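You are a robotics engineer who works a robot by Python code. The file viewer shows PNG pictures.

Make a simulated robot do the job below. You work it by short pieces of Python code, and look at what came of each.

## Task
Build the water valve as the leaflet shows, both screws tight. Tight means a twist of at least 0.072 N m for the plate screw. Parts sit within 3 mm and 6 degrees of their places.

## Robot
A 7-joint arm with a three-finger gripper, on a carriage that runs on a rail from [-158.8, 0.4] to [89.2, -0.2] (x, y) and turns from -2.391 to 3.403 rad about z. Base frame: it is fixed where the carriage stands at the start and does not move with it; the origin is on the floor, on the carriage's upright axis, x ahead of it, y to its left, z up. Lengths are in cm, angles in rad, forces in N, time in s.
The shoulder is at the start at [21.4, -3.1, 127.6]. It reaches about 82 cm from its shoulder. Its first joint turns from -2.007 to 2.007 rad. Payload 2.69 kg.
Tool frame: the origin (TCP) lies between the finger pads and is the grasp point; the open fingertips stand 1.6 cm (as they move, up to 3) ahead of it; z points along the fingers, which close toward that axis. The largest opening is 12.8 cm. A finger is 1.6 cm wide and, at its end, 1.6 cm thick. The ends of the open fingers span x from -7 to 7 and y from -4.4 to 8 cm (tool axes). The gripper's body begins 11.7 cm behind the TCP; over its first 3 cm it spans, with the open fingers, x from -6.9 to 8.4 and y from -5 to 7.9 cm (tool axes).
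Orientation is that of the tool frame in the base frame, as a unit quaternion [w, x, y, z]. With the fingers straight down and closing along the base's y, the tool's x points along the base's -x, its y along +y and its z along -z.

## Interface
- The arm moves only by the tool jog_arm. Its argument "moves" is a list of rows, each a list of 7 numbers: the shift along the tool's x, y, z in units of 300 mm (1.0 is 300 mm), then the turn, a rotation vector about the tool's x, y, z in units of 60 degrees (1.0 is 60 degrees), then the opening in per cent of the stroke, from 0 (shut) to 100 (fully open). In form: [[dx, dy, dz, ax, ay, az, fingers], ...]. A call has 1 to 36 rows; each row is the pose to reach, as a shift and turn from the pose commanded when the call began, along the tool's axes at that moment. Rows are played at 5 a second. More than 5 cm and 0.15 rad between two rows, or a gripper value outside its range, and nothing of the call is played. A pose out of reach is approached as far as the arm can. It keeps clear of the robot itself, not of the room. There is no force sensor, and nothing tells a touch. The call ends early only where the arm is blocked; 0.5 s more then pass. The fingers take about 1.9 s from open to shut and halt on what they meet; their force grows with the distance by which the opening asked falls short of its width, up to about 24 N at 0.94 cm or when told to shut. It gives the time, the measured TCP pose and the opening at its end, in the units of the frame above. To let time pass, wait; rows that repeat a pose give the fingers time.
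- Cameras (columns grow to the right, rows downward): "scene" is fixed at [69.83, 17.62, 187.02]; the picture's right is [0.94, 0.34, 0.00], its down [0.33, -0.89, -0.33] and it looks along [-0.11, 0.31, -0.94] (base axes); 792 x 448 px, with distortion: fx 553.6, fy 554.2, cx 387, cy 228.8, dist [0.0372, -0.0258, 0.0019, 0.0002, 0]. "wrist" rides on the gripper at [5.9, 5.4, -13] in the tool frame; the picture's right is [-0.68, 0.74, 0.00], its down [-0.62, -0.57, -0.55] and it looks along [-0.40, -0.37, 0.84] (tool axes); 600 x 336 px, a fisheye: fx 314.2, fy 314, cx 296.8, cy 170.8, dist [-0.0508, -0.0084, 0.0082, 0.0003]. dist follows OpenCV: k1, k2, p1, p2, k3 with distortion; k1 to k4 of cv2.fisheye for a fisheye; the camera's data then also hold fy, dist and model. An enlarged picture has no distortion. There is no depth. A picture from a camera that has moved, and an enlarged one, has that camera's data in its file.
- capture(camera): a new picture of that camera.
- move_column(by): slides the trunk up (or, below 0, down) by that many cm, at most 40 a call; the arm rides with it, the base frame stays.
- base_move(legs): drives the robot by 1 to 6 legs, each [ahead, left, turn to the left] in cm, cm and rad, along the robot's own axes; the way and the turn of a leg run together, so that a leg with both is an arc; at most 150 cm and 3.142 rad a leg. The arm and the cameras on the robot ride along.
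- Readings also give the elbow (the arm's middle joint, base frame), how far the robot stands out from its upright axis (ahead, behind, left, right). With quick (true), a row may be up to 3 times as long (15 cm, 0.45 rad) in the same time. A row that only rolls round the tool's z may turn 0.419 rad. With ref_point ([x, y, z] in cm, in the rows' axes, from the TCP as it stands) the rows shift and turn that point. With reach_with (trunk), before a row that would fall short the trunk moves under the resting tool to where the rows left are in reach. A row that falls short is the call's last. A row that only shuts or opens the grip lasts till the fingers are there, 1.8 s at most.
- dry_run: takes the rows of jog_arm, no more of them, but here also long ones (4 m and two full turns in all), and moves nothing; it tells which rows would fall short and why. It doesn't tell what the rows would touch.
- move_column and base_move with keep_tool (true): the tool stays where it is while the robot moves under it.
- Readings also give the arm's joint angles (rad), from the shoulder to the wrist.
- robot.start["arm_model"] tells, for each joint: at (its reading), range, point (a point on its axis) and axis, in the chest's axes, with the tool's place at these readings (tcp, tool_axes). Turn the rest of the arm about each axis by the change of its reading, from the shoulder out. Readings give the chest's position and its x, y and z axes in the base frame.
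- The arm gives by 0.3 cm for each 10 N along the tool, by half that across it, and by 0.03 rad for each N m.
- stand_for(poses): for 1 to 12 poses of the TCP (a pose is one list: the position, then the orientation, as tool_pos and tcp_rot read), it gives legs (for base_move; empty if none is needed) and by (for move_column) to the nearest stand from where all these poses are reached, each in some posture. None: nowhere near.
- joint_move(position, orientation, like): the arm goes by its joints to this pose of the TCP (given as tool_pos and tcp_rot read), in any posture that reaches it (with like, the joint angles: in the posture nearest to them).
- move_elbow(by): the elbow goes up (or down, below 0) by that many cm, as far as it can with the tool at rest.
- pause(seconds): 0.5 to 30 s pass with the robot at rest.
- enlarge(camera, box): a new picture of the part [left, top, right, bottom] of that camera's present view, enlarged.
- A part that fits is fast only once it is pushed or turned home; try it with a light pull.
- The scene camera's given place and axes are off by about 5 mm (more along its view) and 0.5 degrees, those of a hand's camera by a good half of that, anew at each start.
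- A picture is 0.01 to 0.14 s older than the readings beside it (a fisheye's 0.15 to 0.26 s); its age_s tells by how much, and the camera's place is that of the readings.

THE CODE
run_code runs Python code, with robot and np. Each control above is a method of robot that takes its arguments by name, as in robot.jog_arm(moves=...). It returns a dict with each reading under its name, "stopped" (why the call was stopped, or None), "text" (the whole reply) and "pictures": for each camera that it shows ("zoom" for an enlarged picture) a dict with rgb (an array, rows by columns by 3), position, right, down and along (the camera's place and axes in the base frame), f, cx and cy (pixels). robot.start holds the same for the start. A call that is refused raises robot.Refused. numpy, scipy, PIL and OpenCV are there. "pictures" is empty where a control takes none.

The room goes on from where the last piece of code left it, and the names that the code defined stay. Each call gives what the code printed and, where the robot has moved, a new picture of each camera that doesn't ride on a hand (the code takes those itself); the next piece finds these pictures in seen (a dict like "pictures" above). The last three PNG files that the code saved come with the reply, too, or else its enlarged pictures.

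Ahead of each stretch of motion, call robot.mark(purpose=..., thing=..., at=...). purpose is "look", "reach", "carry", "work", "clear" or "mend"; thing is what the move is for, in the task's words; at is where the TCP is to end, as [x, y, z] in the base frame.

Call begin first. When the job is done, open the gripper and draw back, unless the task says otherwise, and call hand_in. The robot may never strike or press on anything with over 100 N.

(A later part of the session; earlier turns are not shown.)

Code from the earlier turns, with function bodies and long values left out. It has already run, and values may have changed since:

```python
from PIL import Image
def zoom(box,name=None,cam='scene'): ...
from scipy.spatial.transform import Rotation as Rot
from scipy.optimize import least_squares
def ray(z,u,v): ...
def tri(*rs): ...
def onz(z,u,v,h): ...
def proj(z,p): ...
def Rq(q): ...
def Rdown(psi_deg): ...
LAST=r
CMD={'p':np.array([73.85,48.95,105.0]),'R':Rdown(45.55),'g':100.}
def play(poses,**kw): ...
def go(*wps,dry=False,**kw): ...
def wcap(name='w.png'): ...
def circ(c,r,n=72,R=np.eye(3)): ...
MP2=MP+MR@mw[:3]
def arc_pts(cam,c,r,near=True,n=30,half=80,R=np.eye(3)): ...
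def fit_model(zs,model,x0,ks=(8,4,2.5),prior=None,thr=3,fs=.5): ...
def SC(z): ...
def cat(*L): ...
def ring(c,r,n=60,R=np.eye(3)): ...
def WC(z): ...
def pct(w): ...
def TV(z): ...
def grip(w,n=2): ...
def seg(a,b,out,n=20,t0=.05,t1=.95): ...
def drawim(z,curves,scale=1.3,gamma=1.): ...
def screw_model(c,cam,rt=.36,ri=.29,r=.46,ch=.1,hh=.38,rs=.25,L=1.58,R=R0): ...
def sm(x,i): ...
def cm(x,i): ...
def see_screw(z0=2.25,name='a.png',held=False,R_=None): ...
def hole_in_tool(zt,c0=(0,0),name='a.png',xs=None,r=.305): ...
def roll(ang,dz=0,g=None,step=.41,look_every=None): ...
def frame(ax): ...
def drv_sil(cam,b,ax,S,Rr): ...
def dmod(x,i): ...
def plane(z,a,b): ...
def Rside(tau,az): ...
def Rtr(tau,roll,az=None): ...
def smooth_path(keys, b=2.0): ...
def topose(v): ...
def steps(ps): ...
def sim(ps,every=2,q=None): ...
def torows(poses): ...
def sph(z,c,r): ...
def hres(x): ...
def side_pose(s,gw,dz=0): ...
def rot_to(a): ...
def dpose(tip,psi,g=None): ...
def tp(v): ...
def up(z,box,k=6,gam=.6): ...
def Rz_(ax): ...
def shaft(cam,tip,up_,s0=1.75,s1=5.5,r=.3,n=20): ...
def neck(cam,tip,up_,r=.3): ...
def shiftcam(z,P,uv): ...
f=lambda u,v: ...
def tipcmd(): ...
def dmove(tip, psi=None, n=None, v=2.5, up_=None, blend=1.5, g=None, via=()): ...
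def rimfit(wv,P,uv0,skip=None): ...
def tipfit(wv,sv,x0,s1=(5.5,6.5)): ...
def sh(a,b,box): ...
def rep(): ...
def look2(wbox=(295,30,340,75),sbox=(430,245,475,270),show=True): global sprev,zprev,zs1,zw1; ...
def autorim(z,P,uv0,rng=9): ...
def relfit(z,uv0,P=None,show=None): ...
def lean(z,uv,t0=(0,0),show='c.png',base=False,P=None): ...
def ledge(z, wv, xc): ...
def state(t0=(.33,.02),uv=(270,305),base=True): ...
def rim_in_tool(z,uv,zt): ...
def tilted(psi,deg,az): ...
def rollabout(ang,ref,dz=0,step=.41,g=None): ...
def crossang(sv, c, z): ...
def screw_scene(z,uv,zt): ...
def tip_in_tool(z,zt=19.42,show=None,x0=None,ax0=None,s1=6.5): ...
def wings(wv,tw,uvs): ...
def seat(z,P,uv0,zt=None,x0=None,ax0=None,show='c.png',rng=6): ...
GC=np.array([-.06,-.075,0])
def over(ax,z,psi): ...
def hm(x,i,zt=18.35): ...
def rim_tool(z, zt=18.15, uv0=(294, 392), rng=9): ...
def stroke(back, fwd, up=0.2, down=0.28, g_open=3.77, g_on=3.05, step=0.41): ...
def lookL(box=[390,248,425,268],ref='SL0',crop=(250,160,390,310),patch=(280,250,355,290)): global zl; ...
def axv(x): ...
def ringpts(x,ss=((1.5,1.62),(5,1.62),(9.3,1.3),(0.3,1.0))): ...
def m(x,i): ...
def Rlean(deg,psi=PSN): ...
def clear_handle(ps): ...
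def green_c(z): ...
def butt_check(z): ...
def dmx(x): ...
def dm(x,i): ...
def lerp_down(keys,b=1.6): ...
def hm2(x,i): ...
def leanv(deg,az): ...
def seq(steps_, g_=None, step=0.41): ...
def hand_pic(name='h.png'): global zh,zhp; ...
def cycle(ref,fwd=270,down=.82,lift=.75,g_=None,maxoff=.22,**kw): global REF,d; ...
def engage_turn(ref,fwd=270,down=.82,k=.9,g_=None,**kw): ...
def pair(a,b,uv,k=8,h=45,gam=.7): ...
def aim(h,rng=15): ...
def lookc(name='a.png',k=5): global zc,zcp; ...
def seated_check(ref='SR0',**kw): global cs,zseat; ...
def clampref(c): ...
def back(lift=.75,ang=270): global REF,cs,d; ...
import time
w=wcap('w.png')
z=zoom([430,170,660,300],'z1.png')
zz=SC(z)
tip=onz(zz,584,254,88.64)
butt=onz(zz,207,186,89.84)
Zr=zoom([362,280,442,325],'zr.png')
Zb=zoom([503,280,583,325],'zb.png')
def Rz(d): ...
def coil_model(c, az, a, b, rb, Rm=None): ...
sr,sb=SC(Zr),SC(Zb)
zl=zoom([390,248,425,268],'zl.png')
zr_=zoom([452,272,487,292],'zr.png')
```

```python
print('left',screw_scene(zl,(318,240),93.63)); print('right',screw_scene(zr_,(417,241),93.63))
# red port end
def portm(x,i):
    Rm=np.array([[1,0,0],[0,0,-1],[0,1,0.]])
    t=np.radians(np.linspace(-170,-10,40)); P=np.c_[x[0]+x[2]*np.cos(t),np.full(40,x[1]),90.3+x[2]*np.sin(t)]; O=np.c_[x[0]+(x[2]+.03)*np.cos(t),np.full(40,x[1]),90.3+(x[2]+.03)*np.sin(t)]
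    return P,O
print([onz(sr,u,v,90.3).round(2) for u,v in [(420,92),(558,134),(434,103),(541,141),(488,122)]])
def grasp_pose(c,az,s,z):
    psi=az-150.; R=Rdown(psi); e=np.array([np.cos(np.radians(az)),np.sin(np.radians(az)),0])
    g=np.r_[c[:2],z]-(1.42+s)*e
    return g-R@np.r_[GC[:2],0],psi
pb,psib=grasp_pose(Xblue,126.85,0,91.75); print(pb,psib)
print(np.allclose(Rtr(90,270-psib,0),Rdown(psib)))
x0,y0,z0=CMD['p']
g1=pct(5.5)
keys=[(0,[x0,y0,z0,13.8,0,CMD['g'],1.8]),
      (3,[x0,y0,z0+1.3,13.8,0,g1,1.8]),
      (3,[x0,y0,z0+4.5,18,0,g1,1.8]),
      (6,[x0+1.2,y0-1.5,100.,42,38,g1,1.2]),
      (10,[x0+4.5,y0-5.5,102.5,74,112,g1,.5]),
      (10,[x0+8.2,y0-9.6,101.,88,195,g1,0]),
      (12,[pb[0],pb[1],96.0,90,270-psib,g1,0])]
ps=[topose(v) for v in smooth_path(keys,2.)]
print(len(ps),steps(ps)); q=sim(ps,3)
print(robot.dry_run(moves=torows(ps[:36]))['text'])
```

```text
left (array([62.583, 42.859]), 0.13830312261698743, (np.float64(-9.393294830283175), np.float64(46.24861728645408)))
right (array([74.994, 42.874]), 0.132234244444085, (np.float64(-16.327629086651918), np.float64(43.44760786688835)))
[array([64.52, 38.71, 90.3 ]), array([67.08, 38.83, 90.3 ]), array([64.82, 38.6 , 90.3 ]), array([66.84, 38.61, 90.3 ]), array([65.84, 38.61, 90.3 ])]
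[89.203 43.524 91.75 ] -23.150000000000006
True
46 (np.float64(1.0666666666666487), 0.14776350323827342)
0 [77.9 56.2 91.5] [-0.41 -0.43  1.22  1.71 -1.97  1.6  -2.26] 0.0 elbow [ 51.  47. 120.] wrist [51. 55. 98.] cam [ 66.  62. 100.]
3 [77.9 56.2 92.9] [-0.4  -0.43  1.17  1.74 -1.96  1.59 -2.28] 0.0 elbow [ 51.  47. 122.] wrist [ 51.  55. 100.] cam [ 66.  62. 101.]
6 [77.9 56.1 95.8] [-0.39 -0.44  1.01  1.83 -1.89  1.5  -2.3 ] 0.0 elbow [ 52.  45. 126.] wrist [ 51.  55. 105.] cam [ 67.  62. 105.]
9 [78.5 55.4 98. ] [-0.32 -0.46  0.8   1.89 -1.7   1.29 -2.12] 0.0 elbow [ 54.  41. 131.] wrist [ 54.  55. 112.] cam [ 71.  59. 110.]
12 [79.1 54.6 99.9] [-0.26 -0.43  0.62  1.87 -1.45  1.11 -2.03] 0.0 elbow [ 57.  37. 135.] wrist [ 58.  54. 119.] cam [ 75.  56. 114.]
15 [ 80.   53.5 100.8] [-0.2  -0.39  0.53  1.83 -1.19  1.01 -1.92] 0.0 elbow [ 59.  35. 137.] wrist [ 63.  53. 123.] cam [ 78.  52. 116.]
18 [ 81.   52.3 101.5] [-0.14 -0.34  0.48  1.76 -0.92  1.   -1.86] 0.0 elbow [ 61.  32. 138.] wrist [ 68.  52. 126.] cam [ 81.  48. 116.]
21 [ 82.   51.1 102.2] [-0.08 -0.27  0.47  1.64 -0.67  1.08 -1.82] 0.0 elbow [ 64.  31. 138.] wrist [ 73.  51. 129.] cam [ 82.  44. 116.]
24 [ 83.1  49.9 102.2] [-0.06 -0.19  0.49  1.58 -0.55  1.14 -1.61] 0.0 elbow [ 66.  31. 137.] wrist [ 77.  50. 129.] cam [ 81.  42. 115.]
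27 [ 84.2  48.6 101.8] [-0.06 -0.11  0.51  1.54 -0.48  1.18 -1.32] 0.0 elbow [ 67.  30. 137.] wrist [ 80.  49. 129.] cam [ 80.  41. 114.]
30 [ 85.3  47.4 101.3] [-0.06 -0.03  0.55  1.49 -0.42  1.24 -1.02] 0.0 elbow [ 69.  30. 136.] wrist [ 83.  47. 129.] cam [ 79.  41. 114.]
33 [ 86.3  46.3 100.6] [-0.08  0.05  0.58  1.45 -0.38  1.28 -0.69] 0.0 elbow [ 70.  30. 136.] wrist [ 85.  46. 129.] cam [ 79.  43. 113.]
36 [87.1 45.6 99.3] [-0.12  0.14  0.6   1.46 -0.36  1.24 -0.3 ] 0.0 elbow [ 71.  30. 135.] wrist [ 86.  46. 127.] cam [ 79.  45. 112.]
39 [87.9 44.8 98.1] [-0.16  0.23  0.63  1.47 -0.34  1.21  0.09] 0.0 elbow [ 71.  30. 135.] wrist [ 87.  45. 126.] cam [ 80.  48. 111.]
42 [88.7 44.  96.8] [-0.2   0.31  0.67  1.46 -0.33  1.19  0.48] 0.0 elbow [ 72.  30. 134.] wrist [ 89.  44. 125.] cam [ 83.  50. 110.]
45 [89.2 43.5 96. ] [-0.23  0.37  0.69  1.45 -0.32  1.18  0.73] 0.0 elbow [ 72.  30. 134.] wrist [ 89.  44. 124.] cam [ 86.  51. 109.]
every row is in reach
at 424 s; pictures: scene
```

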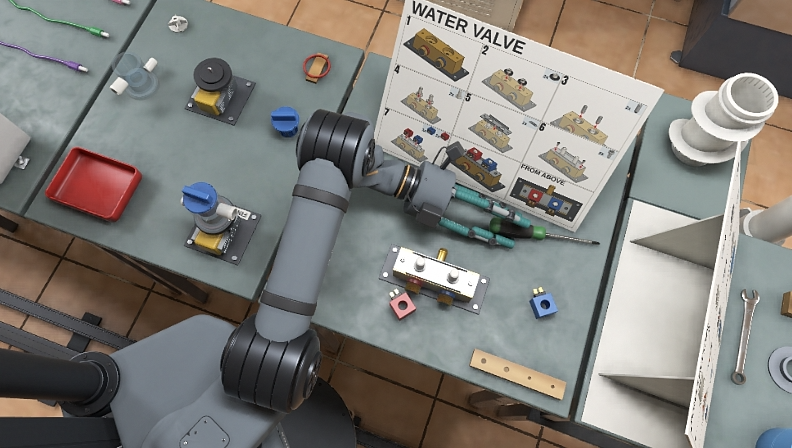

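```python
k1=keys[:4]; k2=[(0,keys[3][1])]+keys[4:]
robot.mark(purpose='clear',thing='screwdriver',at=[float(v) for v in keys[3][1][:3]])
ps=[topose(v) for v in smooth_path(k1,2.)]; print(len(ps),steps(ps))
r=play(ps)
if not r['stopped']:
    robot.mark(purpose='reach',thing='blue coil',at=[float(v) for v in pb])
    ps=[topose(v) for v in smooth_path(k2,2.)]; print(len(ps),steps(ps))
    r=play(ps)
time.sleep(.6)
w=wcap('w.png'); z=zoom([480,200,610,274],'z2.png')
```

```text
14 (np.float64(1.0666666666666487), 0.13159537591004503)
t 426.9 pos [ 79.02  54.78 100.03] meas-cmd [-0.04  0.1   0.03] rot [-0.006 -0.001  0.005] yaw -116.0 gw 5.42 q [-0.27 -0.41  0.61  1.86 -1.43  1.12 -2.08]  
34 (np.float64(0.5756735185849813), 0.14776350323827342)
t 434.1 pos [89.18 43.51 95.98] meas-cmd [-0.02 -0.01 -0.02] rot [-0.002 -0.002  0.001] yaw -23.1 gw 5.42 q [-0.22  0.37  0.69  1.43 -0.34  1.21  0.73]
at 434 s; pictures: scene, w.png, z2.png
```

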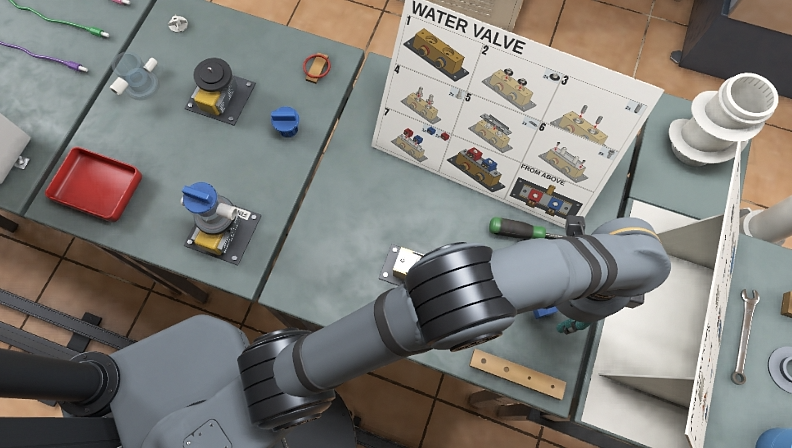

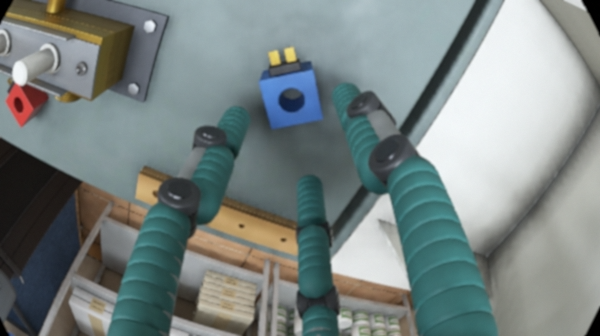

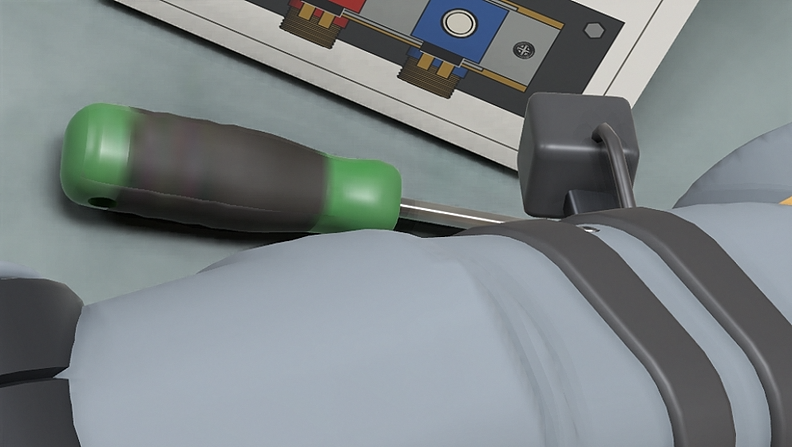

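```python
Wb=zoom([220,35,360,140],'wz.png',cam='wrist')
tv=TV(Wb)
# coil in tool frame
def coil_tool(x):  # x: cx,cy,cz,az, tiltx, tilty (tool frame; coil's up = -z)
    Rm=Rot.from_rotvec([x[4],x[5],0]).as_matrix()@Rz(x[3])
    return Rm
pm=np.array(LAST['tool_pos']); Rm_=Rq(LAST['tcp_rot'])
c0=CMD['R'].T@(np.r_[Xblue[:2],90.67]-CMD['p']); print('expected',c0)
x,sd,res,D=fit_model([tv],lambda x,i:coil_model(np.r_[x[:2],x[2]],x[3],1.665,1.665,.86),[c0[0],c0[1],c0[2],30.],ks=(10,6,4))
print(x.round(3),sd,res)
Image.fromarray(drawim(tv,[coil_model(x[:3],x[3],1.665,1.665,.86)[0]])).save('wz.png')
```

```text
expected [1.17  0.635 5.33 ]
[ 1.255  0.628  5.032 30.573] [0.004 0.004 0.018 0.106] 0.19517554462954328
at 434 s; pictures: wz.png
```

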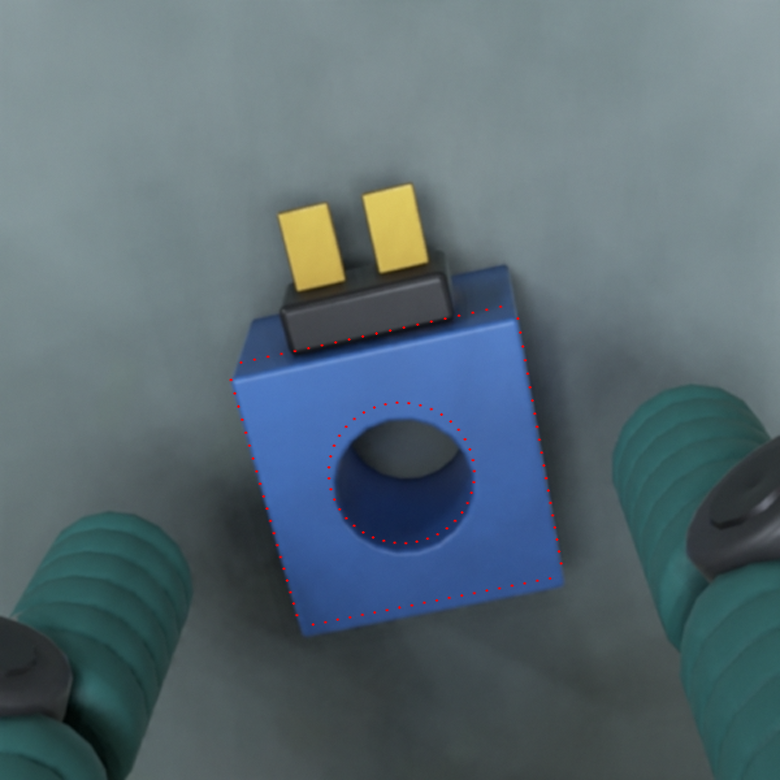

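```python
def coil_from_corners(tv,uv,x0,sc_=1.3,name='wz.png',ks=(4,3)):
    uv=(np.array(uv,float)+.5)/sc_-.5; a=1.665
    def cor(x):
        R=Rz(x[3]); return np.array([x[:3]+R@np.array(k) for k in ([a,a,0],[a,-a,0],[-a,-a,0],[-a,a,0])])
    best=None
    for order in ([0,1,2,3],[1,0,3,2]):
        s=least_squares(lambda x:(proj(tv,cor(x)[order])-uv).ravel(),np.array(x0,float))
        if best is None or s.cost<best.cost: best=s
    print('corners',best.x.round(3),best.fun.round(1))
    x,sd,res,D=fit_model([tv],lambda x,i:coil_model(x[:3],x[3],a,a,.86),best.x,ks=ks)
    print('edges',x.round(3),res)
    Image.fromarray(drawim(tv,[coil_model(x[:3],x[3],a,a,.86)[0]])).save(name); return x
xb=coil_from_corners(tv,[(234,379),(519,319),(565,583),(303,636)],[1.17,.635,5.33,30])
print(CMD['p']+CMD['R']@xb[:3], pm+Rm_@xb[:3])
```

```text
corners [ 1.068  0.52   5.216 30.698] [-0.2 -0.5 -0.8 -0.6 -0.3  1.8  1.4 -0.6]
edges [ 1.104  0.535  5.107 30.522] 0.5374615521888404
[88.398 44.45  90.893] [88.382 44.422 90.869]
at 434 s; pictures: wz.png
```

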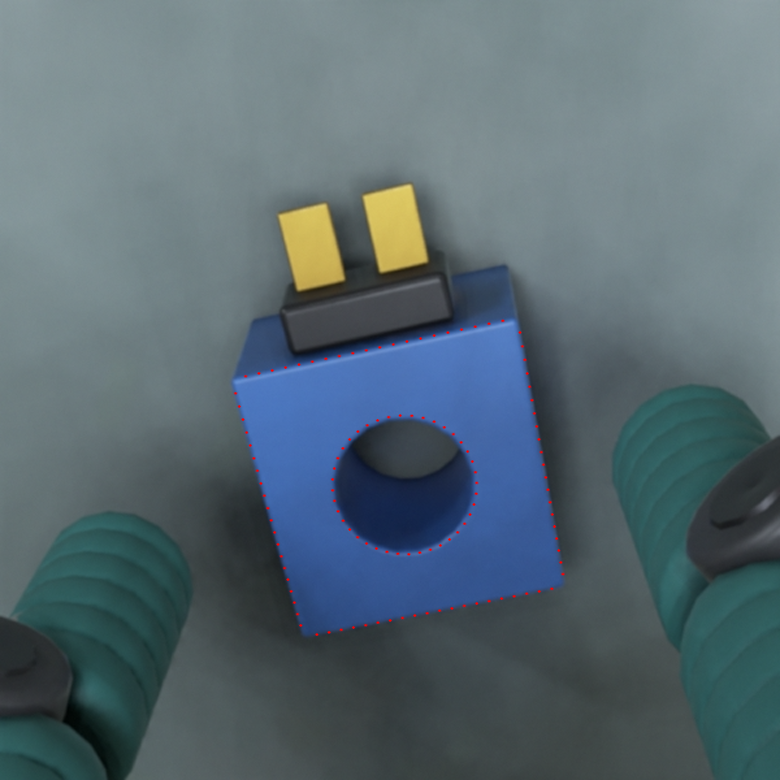

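```python
pb2=pb+CMD['R']@np.array([-.09,-.11,0])
r=go(dict(p=pb2,v=1.0),blend=1.5)
r=grip(3.0,3)
time.sleep(.6)
w=wcap('w.png'); Wb2=zoom([215,60,385,190],'wz.png',cam='wrist')
```

```text
t 435.6 pos [89.31 43.44 91.67] meas-cmd [ 0.07  0.05 -0.08] rot [-0.002 -0.002  0.005] yaw -22.8 gw 5.42 q [-0.24  0.4   0.76  1.48 -0.29  1.05  0.77]  
t 437.0 pos [89.15 43.44 91.71] meas-cmd [-0.09  0.05 -0.04] rot [-0.003 -0.004  0.005] yaw -22.8 gw 4.12 q [-0.25  0.4   0.76  1.48 -0.29  1.05  0.77]
at 437 s; pictures: scene, w.png, wz.png
```

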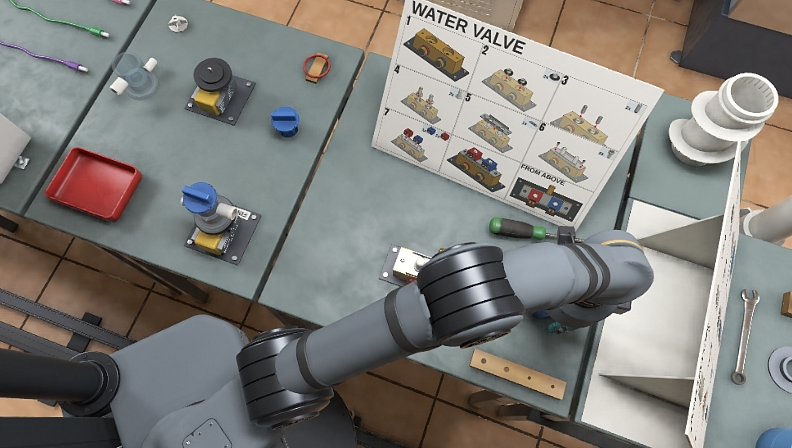

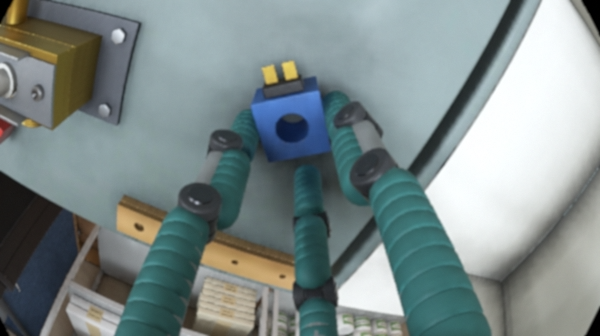

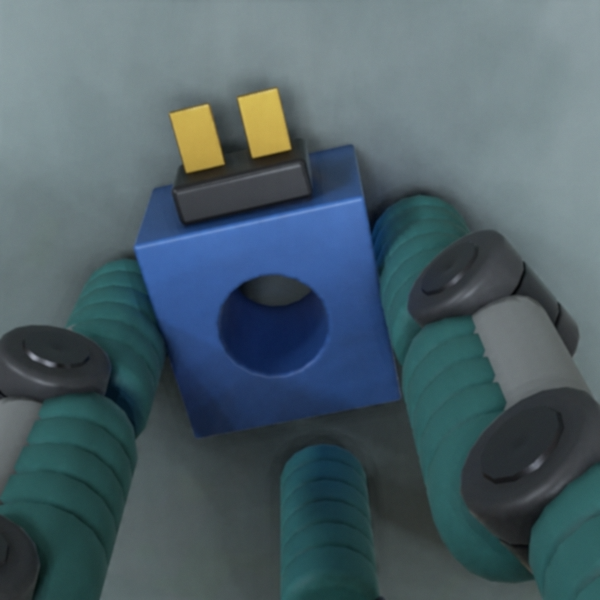

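```python
xb2=coil_from_corners(TV(Wb2),[(135,248),(365,194),(402,399),(195,437)],[1.17,.635,1.05,30],sc_=1.)
print(xb2)
def place_pose(xc,tube,ztop,dpsi=0.):
    psi=120.+(xc[3]-30.)+dpsi; R=Rdown(psi)
    return np.r_[tube,ztop]-R@xc[:3],psi
ph,psih=place_pose(xb2,[71.78,42.85],96.58+2.47+.8); print(ph,psih, np.degrees(np.arctan2(*(Rdown(psih)@Rz(xb2[3])[:,0])[[1,0]])))
p0=CMD['p']; g=CMD['g']
keys=[(0,[*p0,psib,g,0,0,0]),(3,[p0[0],p0[1],p0[2]+3,psib+5,g,0,0,0]),(7,[p0[0]-4,p0[1]+.3,102.3,psib+58,g,0,0,0]),(9,[ph[0]+1,ph[1],102.6,psih-14,g,0,0,0]),(2,[*ph,psih,g,0,0,0])]
ps=lerp_down(keys,2.); print(len(ps),steps(ps)); q=sim(ps,3)
```

```text
corners [ 1.107  0.665  0.895 29.865] [-0.4 -2.6 -1.   1.4 -0.1 -0.2  1.6  1.5]
edges [ 1.116  0.648  0.895 29.825] 0.6090853048386916
[ 1.116  0.648  0.895 29.825]
[ 71.787  44.141 100.745] 119.82462651381043 -90.0
23 (np.float64(1.3851789460515938), 0.1376378797821401)
0 [89.2 43.4 92. ] [-0.25  0.4   0.76  1.49 -0.28  1.03  0.76] 0.0 elbow [ 73.  31. 132.] wrist [ 89.  43. 120.] cam [ 86.  51. 105.]
3 [89.1 43.4 94.8] [-0.22  0.37  0.71  1.48 -0.3   1.12  0.64] 0.0 elbow [ 72.  31. 133.] wrist [ 89.  43. 123.] cam [ 85.  50. 108.]
6 [87.5 43.5 98. ] [-0.19  0.29  0.61  1.51 -0.33  1.2   0.28] 0.0 elbow [ 71.  30. 135.] wrist [ 88.  44. 126.] cam [ 81.  48. 111.]
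9 [ 85.8  43.6 101.2] [-0.15  0.21  0.52  1.53 -0.36  1.28 -0.1 ] 0.0 elbow [ 69.  29. 137.] wrist [ 86.  44. 129.] cam [ 78.  46. 114.]
12 [ 82.5  43.8 102.4] [-0.14  0.13  0.43  1.64 -0.35  1.27 -0.43] 0.0 elbow [ 67.  28. 138.] wrist [ 82.  44. 130.] cam [ 75.  43. 115.]
15 [ 78.3  43.9 102.5] [-0.14  0.04  0.34  1.77 -0.33  1.2  -0.73] 0.0 elbow [ 65.  27. 140.] wrist [ 78.  44. 130.] cam [ 72.  40. 116.]
18 [ 74.2  44.1 102.6] [-0.14 -0.06  0.27  1.89 -0.32  1.16 -1.03] 0.0 elbow [ 63.  26. 140.] wrist [ 74.  44. 131.] cam [ 70.  37. 116.]
21 [ 71.9  44.1 101. ] [-0.13 -0.14  0.26  1.97 -0.29  1.06 -1.28] 0.0 elbow [ 62.  26. 141.] wrist [ 72.  44. 129.] cam [ 70.  36. 114.]
22 [ 71.8  44.1 100.7] [-0.13 -0.15  0.26  1.98 -0.28  1.05 -1.31] 0.0 elbow [ 62.  26. 141.] wrist [ 72.  44. 129.] cam [ 70.  36. 114.]
at 437 s; pictures: wz.png
```

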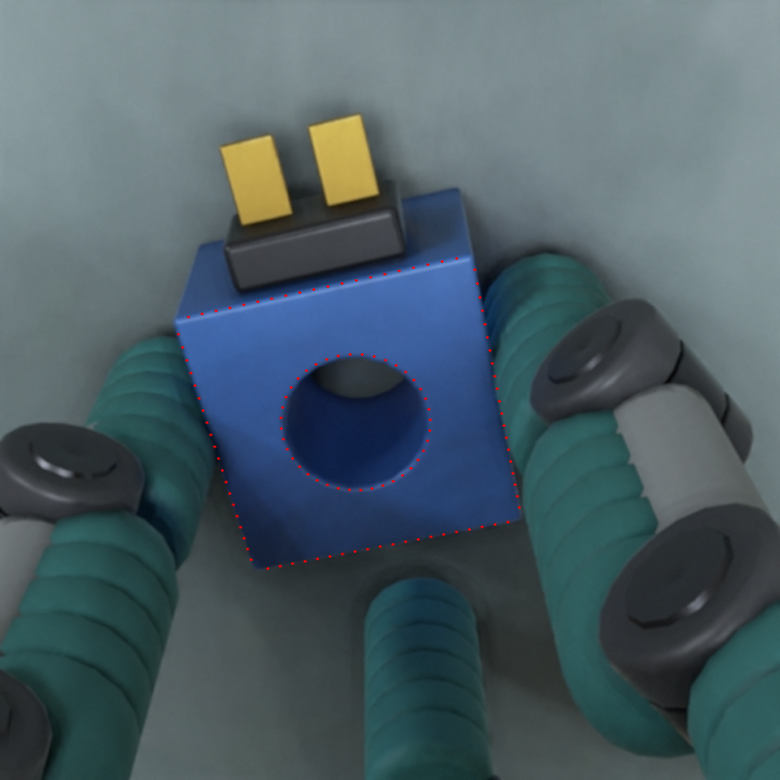

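```python
def coil_fixz(tv,x0,zt,name='wz.png'):
    x,sd,res,D=fit_model([tv],lambda x,i:coil_model(np.r_[x[:2],zt],x[2],x[3],x[3],x[4]),[x0[0],x0[1],x0[3],1.68,.85],ks=(5,4,3))
    print('fixz',x.round(3),res); return np.r_[x[:2],zt,x[2]],x[3],x[4]
xb3,a_,rb_=coil_fixz(TV(Wb2),[1.065,.597,1.04,29.8],1.04)
ph,psih=place_pose(xb3,[71.78,42.85],96.58+2.48+.7); print(ph,psih)
keys=[(0,[*p0,psib,g,0,0,0]),(3,[p0[0],p0[1],p0[2]+3,psib+5,g,0,0,0]),(7,[p0[0]-4,p0[1]+.3,102.,psib+58,g,0,0,0]),(9,[ph[0]+1,ph[1],102.3,psih-14,g,0,0,0]),(2,[*ph,psih,g,0,0,0])]
ps=lerp_down(keys,2.); print(steps(ps))
robot.mark(purpose='carry',thing='blue coil',at=[float(ph[0]),float(ph[1]),97.1])
r=play(ps)
time.sleep(.6)
w=wcap('w.png'); Wb3=zoom([215,60,385,190],'wz.png',cam='wrist'); Wall=zoom([130,0,470,260],'wa.png',cam='wrist')
```

```text
fixz [ 1.068  0.597 29.841  1.683  0.835] 0.36079076999993365
[ 71.766  44.074 100.8  ] 119.84149443736652
(np.float64(1.3872742676775456), 0.13767059098258766)
t 441.9 pos [ 71.74  44.13 100.73] meas-cmd [-0.03  0.06 -0.07] rot [-0.001 -0.002  0.   ] yaw 119.8 gw 4.12 q [-0.11 -0.17  0.26  1.96 -0.3   1.08 -1.3 ]
at 442 s; pictures: scene, w.png, wz.png, wa.png
```

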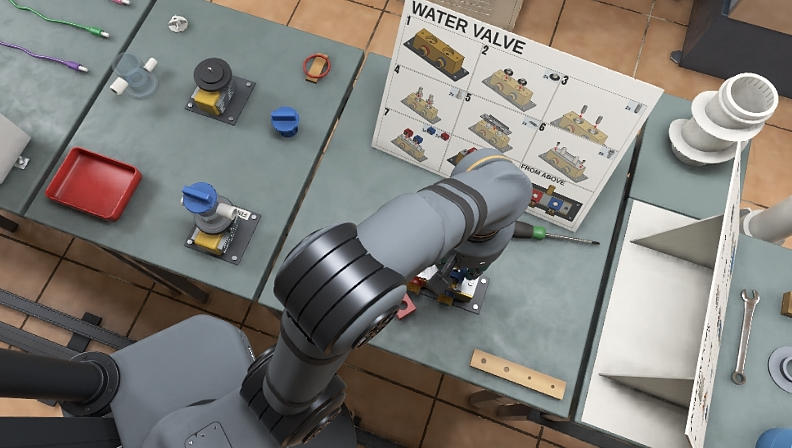

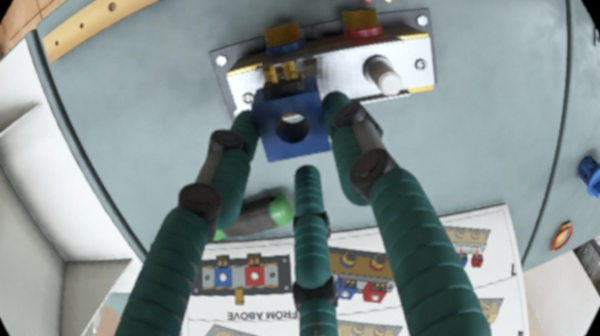

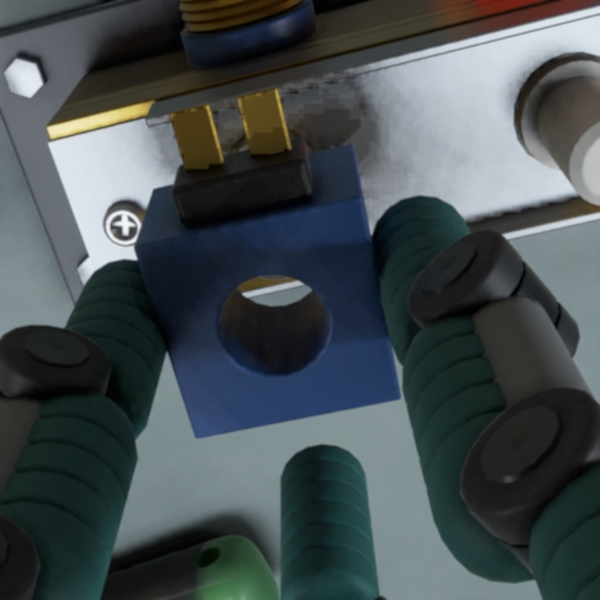

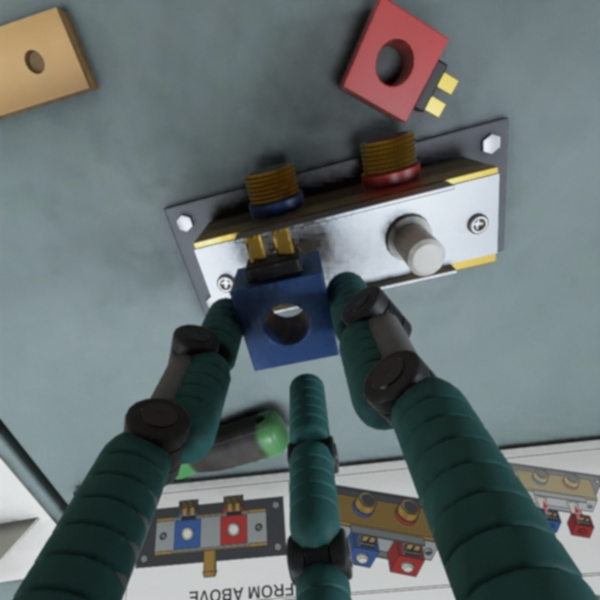

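```python
Wc=zoom([345,0,455,110],'wa.png',cam='wrist'); Wd=zoom([200,30,290,120],'wz.png',cam='wrist')
for zz in (Wc,Wd):
    wc=WC(zz)
    print([proj(wc,np.array(p)).round(0).tolist() for p in ([60.28,40.35,88.92],[77.28,40.35,88.92],[62.585,42.85,93.63],[74.985,42.85,93.63],[65.78,42.85,96.58])])
```

```text
[[403.0, 162.0], [-478.0, 375.0], [367.0, 391.0], [-361.0, 551.0], [219.0, 489.0]]
[[1477.0, -102.0], [187.0, 209.0], [1425.0, 233.0], [358.0, 467.0], [1207.0, 377.0]]
at 442 s; pictures: wa.png, wz.png
```

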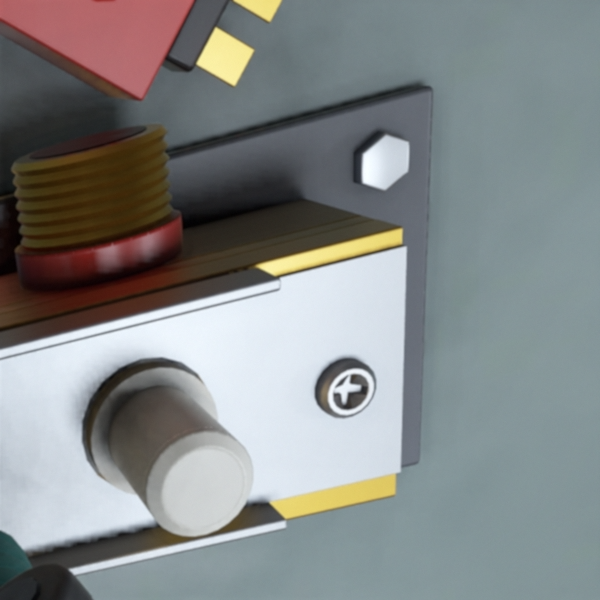

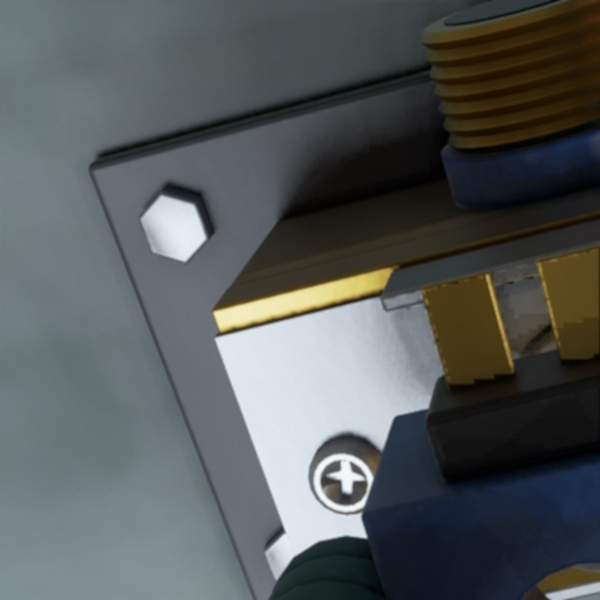

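```python
def pose_from(obs,sp=.3,sr=.003):
    p0=(CMD['p']+np.array(LAST['tool_pos']))/2; R0_=Rq(LAST['tcp_rot'])
    def f(n):
        R=Rot.from_rotvec(n[3:]).as_matrix()@R0_; p=p0+n[:3]
        return np.r_[np.concatenate([(proj(TV(z),R.T@(np.array(X,float)-p))-np.array(uv))/1.2 for z,X,uv in obs]),n[:3]/sp,n[3:]/sr]
    s=least_squares(f,np.zeros(6)); R=Rot.from_rotvec(s.x[3:]).as_matrix()@R0_; p=p0+s.x[:3]
    print('tcp',p.round(3),'-cmd',(p-CMD['p']).round(3),'rot vs cmd',Rot.from_matrix(R@CMD['R'].T).as_rotvec().round(4),'res',(s.fun[:-6]*1.2).round(1)); return p,R
obs=[(Wc,[60.28,40.35,88.92],(384.5,162)),(Wc,[62.585,42.86,93.63],(350,392)),(Wc,[65.78,42.85,96.58],(204,485)),(Wd,[77.28,40.35,88.92],(173.5,228)),(Wd,[74.99,42.86,93.63],(342,483))]
for sr_ in (.003,.01):
    pT,RT=pose_from(obs,sr=sr_)
    print('bore top',(pT+RT@xb3[:3]).round(3),'bore bottom',(pT+RT@(xb3[:3]+[0,0,2.48])).round(3))
xb4,_,_=coil_fixz(TV(Wb3),xb3,1.04)
```

```text
tcp [ 71.797  44.179 100.778] -cmd [ 0.031  0.106 -0.022] rot vs cmd [-0.007  0.002 -0.013] res [-0.3  0.9  1.3 -1.3 -1.2  3.8 -1.3 -0.9  1.4 -1.9]
bore top [71.793 42.948 99.747] bore bottom [71.789 42.931 97.267]
tcp [ 71.792  44.215 100.759] -cmd [ 0.026  0.141 -0.041] rot vs cmd [-0.011  0.001 -0.014] res [-0.3  0.9  1.6 -2.2 -1.3  2.5 -1.   0.7  1.  -1.6]
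bore top [71.788 42.979 99.733] bore bottom [71.785 42.951 97.253]
fixz [ 1.07   0.6   29.949  1.684  0.839] 0.36481219226881767
at 442 s; pictures: none, as the robot has not moved
```

```python
ims=[]
for zz,x0 in ((zl,65.78),(zr_,71.78)):
    sv=SC(zz); cam=sv['position']
    def mod(x,i):
        P,O=arc_pts(cam,np.r_[x[:2],96.45],x[2],half=90,n=40)
        return P,O
    x,sd,res,D=fit_model([sv],lambda x,i:ring(np.r_[x[:2],96.45],x[2],60),[x0,42.85,.775],ks=(6,4,2.5)); print('outer',x.round(3),res)
    x2,sd,res,D=fit_model([sv],lambda x,i:ring(np.r_[x[:2],96.58],x[2],60),[x0,42.85,.62],ks=(6,4,2.5)); print('flat',x2.round(3),res)
    ims.append(drawim(sv,[circ(np.r_[x[:2],96.45],x[2],60),circ(np.r_[x2[:2],96.58],x2[2],60)],1.))
Image.fromarray(np.vstack(ims)).save('a.png')
# left tube seen by the hand camera with the solved pose
obs2=[o for i,o in enumerate(obs) if i!=2]
pT,RT=pose_from(obs2)
print('bore bottom',(pT+RT@(xb3[:3]+[0,0,2.48])).round(3))
tvc=TV(Wc); o,d=ray(tvc,204,485); o=pT+RT@o; d=RT@d
sv=SC(zl); print(tri((o,d),ray(sv,*proj(sv,np.array([65.78,42.85,96.58])))), o+d*(96.58-o[2])/d[2])
```

```text
outer [65.744 42.802  0.775] 0.17403701605433297
flat [65.74  42.814  0.615] 0.18691337481531795
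outer [71.746 42.803  0.775] 0.16201577311563575
flat [71.742 42.812  0.614] 0.18058480202644314
tcp [ 71.753  44.118 100.806] -cmd [-0.014  0.044  0.006] rot vs cmd [-0.002 -0.002 -0.013] res [ 0.1  1.4  0.2  0.9 -1.2 -1.2  0.8 -0.5]
bore bottom [71.757 42.886 97.288]
(array([65.764, 42.779, 96.654]), [0.052, 0.052]) [65.73  42.755 96.58 ]
at 442 s; pictures: a.png
```

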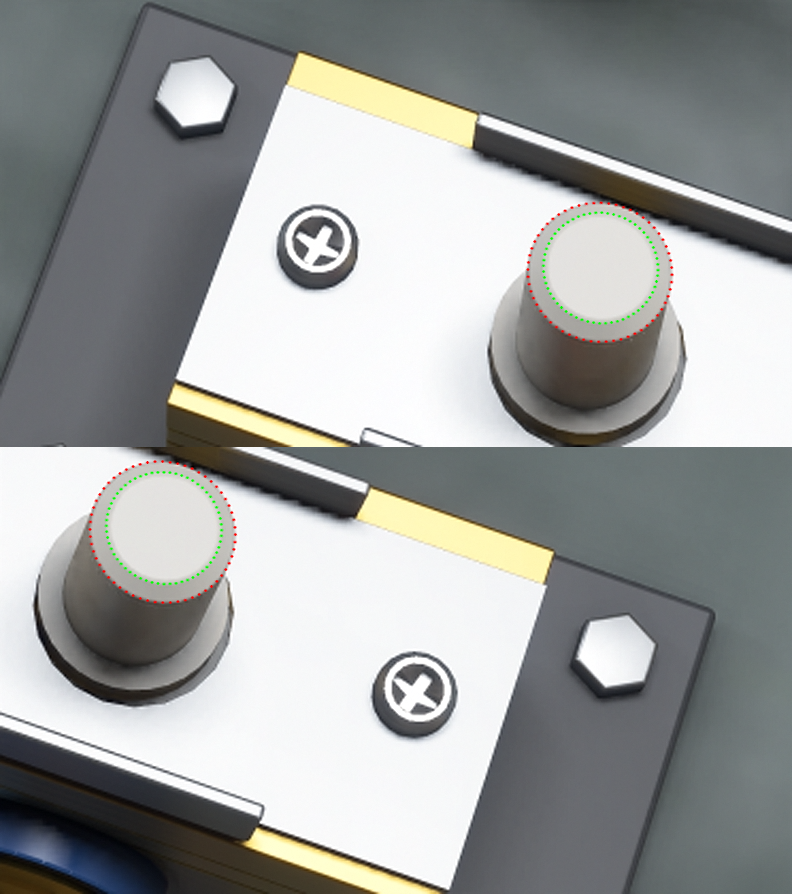

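```python
psi1=psih+.6
ax=ph+Rdown(psih)@xb3[:3]+np.array([-.02,-.10,0])   # commanded bore-top point
def at_bore(xy,ztop,psi,xc): R=Rdown(psi); return np.r_[xy,ztop]-R@xc[:3],R
p1,R1=at_bore(ax[:2],ax[2]-.35,psi1,xb3); p2,_=at_bore(ax[:2],ax[2]-1.25,psi1,xb3)
r=go(dict(p=p1,R=R1,n=2),dict(p=p2,v=.3),blend=1.2)
time.sleep(.6)
Wb4=zoom([215,60,385,190],'wz.png',cam='wrist'); xb4,_,_=coil_fixz(TV(Wb4),xb3,1.04)
```

```text
t 443.6 pos [71.81 44.16 99.45] meas-cmd [ 0.08  0.19 -0.1 ] rot [-0.001 -0.002 -0.003] yaw 120.3 gw 4.12 q [-0.11 -0.18  0.27  2.   -0.27  1.02 -1.29]  
fixz [ 1.071  0.601 29.938  1.684  0.839] 0.35158144808682623
at 444 s; pictures: scene, wz.png
```

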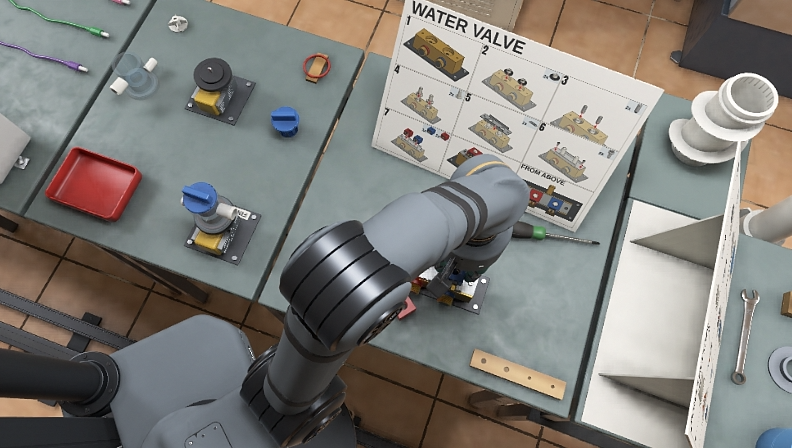

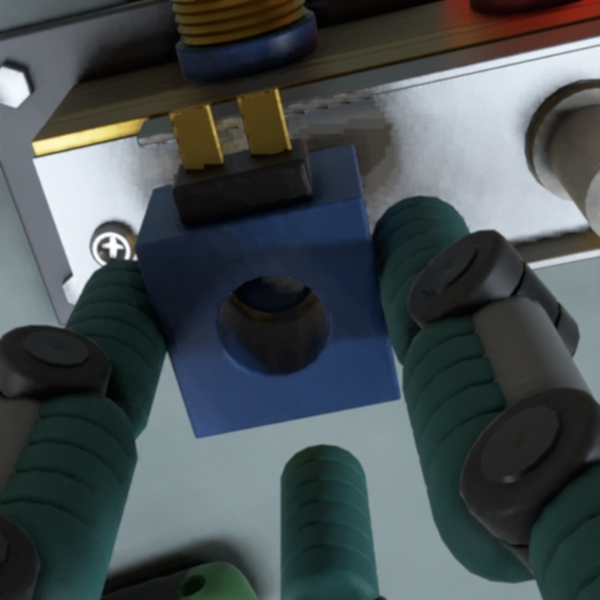

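```python
robot.mark(purpose='work',thing='blue coil',at=[float(p2[0]),float(p2[1]),float(p2[2]-2.6)])
r=go(dict(p=p2-[0,0,1.7],v=.6),dict(p=p2-[0,0,2.62],v=.3),blend=1.2)
time.sleep(.6)
Wb5=zoom([215,60,385,190],'wz.png',cam='wrist'); xb5,_,_=coil_fixz(TV(Wb5),xb3,1.04)
Wall=zoom([170,0,490,220],'wa.png',cam='wrist')
```

```text
t 445.3 pos [71.69 43.99 97.25] meas-cmd [-0.04  0.02  0.32] rot [ 0.001 -0.003 -0.003] yaw 120.3 gw 4.12 q [-0.11 -0.17  0.32  2.04 -0.24  0.91 -1.26]  
fixz [ 1.073  0.604 29.932  1.685  0.832] 0.22432646314518645
at 445 s; pictures: scene, wz.png, wa.png
```

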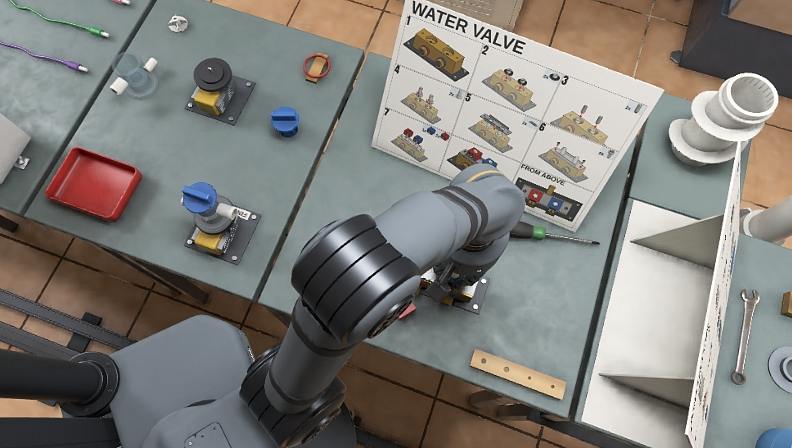

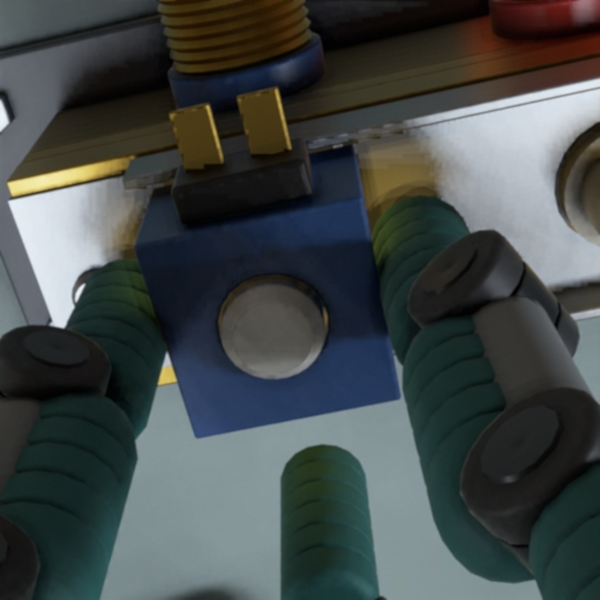

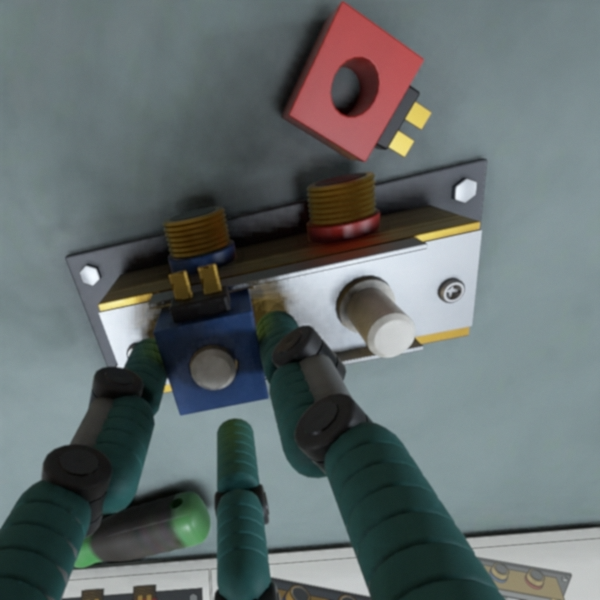

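```python
We=zoom([250,90,335,165],'wz.png',cam='wrist'); tve=TV(We)
x,sd,res,D=fit_model([tve],lambda x,i:ring(np.r_[x[:2],x[2]],.615,60),[1.07,.6,.7],ks=(12,8,4),prior=[.06,.06,1]); print('flat',x.round(3),res)
x2,sd,res,D=fit_model([tve],lambda x,i:arc_pts(MP2,np.r_[x[:2],x[2]],.775,near=False,half=80,n=40),[1.07,.6,.83],ks=(12,8,4),prior=[.03,.03,1]); print('far rim',x2.round(3),res)
Image.fromarray(drawim(tve,[circ(x,.615,60),circ(x2,.775,60)],1.3,.6)).save('wz.png')
Wc2=zoom([345,20,475,150],'wa.png',cam='wrist'); Wd2=zoom([185,40,285,140],'wb.png',cam='wrist')
```

```text
flat [0.916 0.441 1.048] 0.2629819860791329
far rim [1.089 0.609 0.757] 0.16700112509813056
at 445 s; pictures: wz.png, wa.png, wb.png
```

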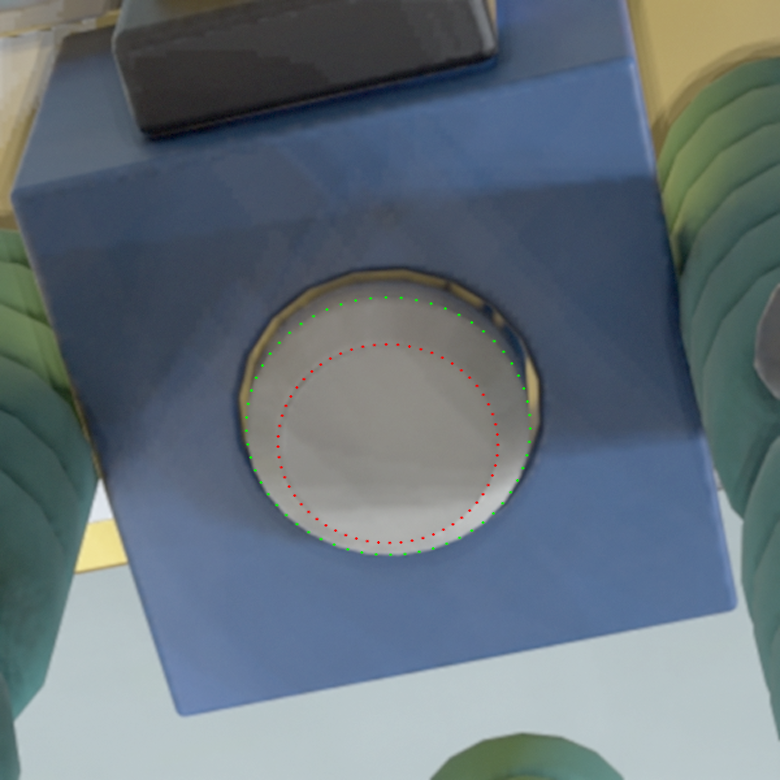

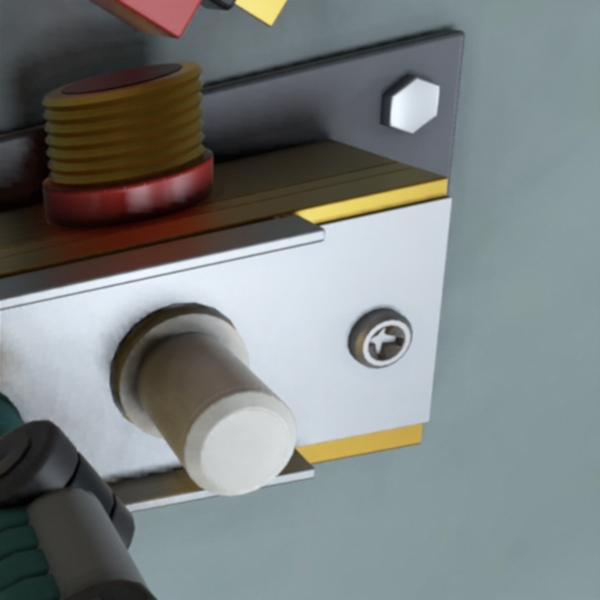

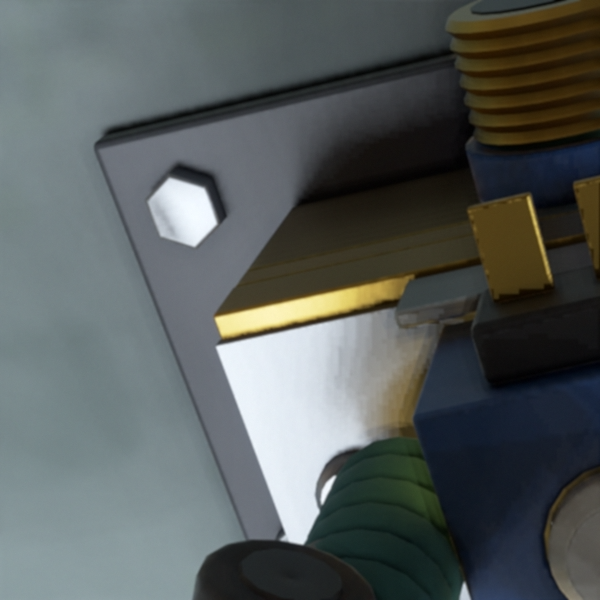

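```python
obs=[(Wc2,[60.28,40.35,88.92],(413.5,104.5)),(Wc2,[62.585,42.86,93.63],(386.5,344)),(Wd2,[77.28,40.35,88.92],(183,212)),(Wc2,[65.74,42.80,96.58],(246,447))]
pT,RT=pose_from(obs)
def worldview(z,p,R):
    t=TV(z); return dict(t,position=p+R@t['position'],right=R@t['right'],down=R@t['down'],along=R@t['along'])
wv=worldview(Wc2,pT,RT); sv=SC(zl)
print('coil top',pT+RT@xb3[:3])
ims=[]
for zc in (93.5,93.6,93.7):
    ims.append(np.hstack([drawim(wv,[circ(np.r_[65.74,42.80,zc],1.05,50),circ(np.r_[65.74,42.80,93.23],1.05,50)],2.,.8)[560:1000,180:640], drawim(sv,[circ(np.r_[65.74,42.80,zc],1.05,50),circ(np.r_[65.74,42.80,93.23],1.05,50)],2.,.8)[454:894,940:1400]]))
Image.fromarray(np.vstack(ims)).save('a.png')
# block underside from the hand picture at pick-up
tv2=TV(Wb2); Rc=Rz(xb3[3])
def onplane(tv,u,v,n,d0):
    o,d=ray(tv,u,v); t=(d0-o@n)/(d@n); return o+t*d
for nm,uv,off in (('block top L',(172,186),2.24),('block top R',(309,157),2.24),('block bot L',(177,172),2.24),('block bot R',(303,139),2.24),('coil bot L',(154,188),1.69),('coil bot R',(352,145),1.69),('coil top L',(135,248),1.69),('coil top R',(365,194),1.69)):
    P=onplane(tv2,*uv,Rc[:,0],xb3[:3]@Rc[:,0]+off); print(nm,(Rc.T@(P-xb3[:3])).round(2))
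```

```text
tcp [71.741 44.017 97.206] -cmd [0.008 0.044 0.276] rot vs cmd [ 0.001 -0.002 -0.001] res [ 0.4  0.4  0.  -1.7  0.1  0.2 -0.4  1. ]
coil top [71.768 42.794 96.165]
block top L [ 2.24 -0.99  0.55]
block top R [2.24 1.04 0.47]
block bot L [ 2.24 -0.97  1.2 ]
block bot R [2.24 0.97 1.43]
coil bot L [ 1.69 -1.65  2.53]
coil bot R [1.69 1.67 2.45]
coil top L [ 1.69 -1.63 -0.13]
coil top R [1.69 1.72 0.03]
at 445 s; pictures: a.png
```

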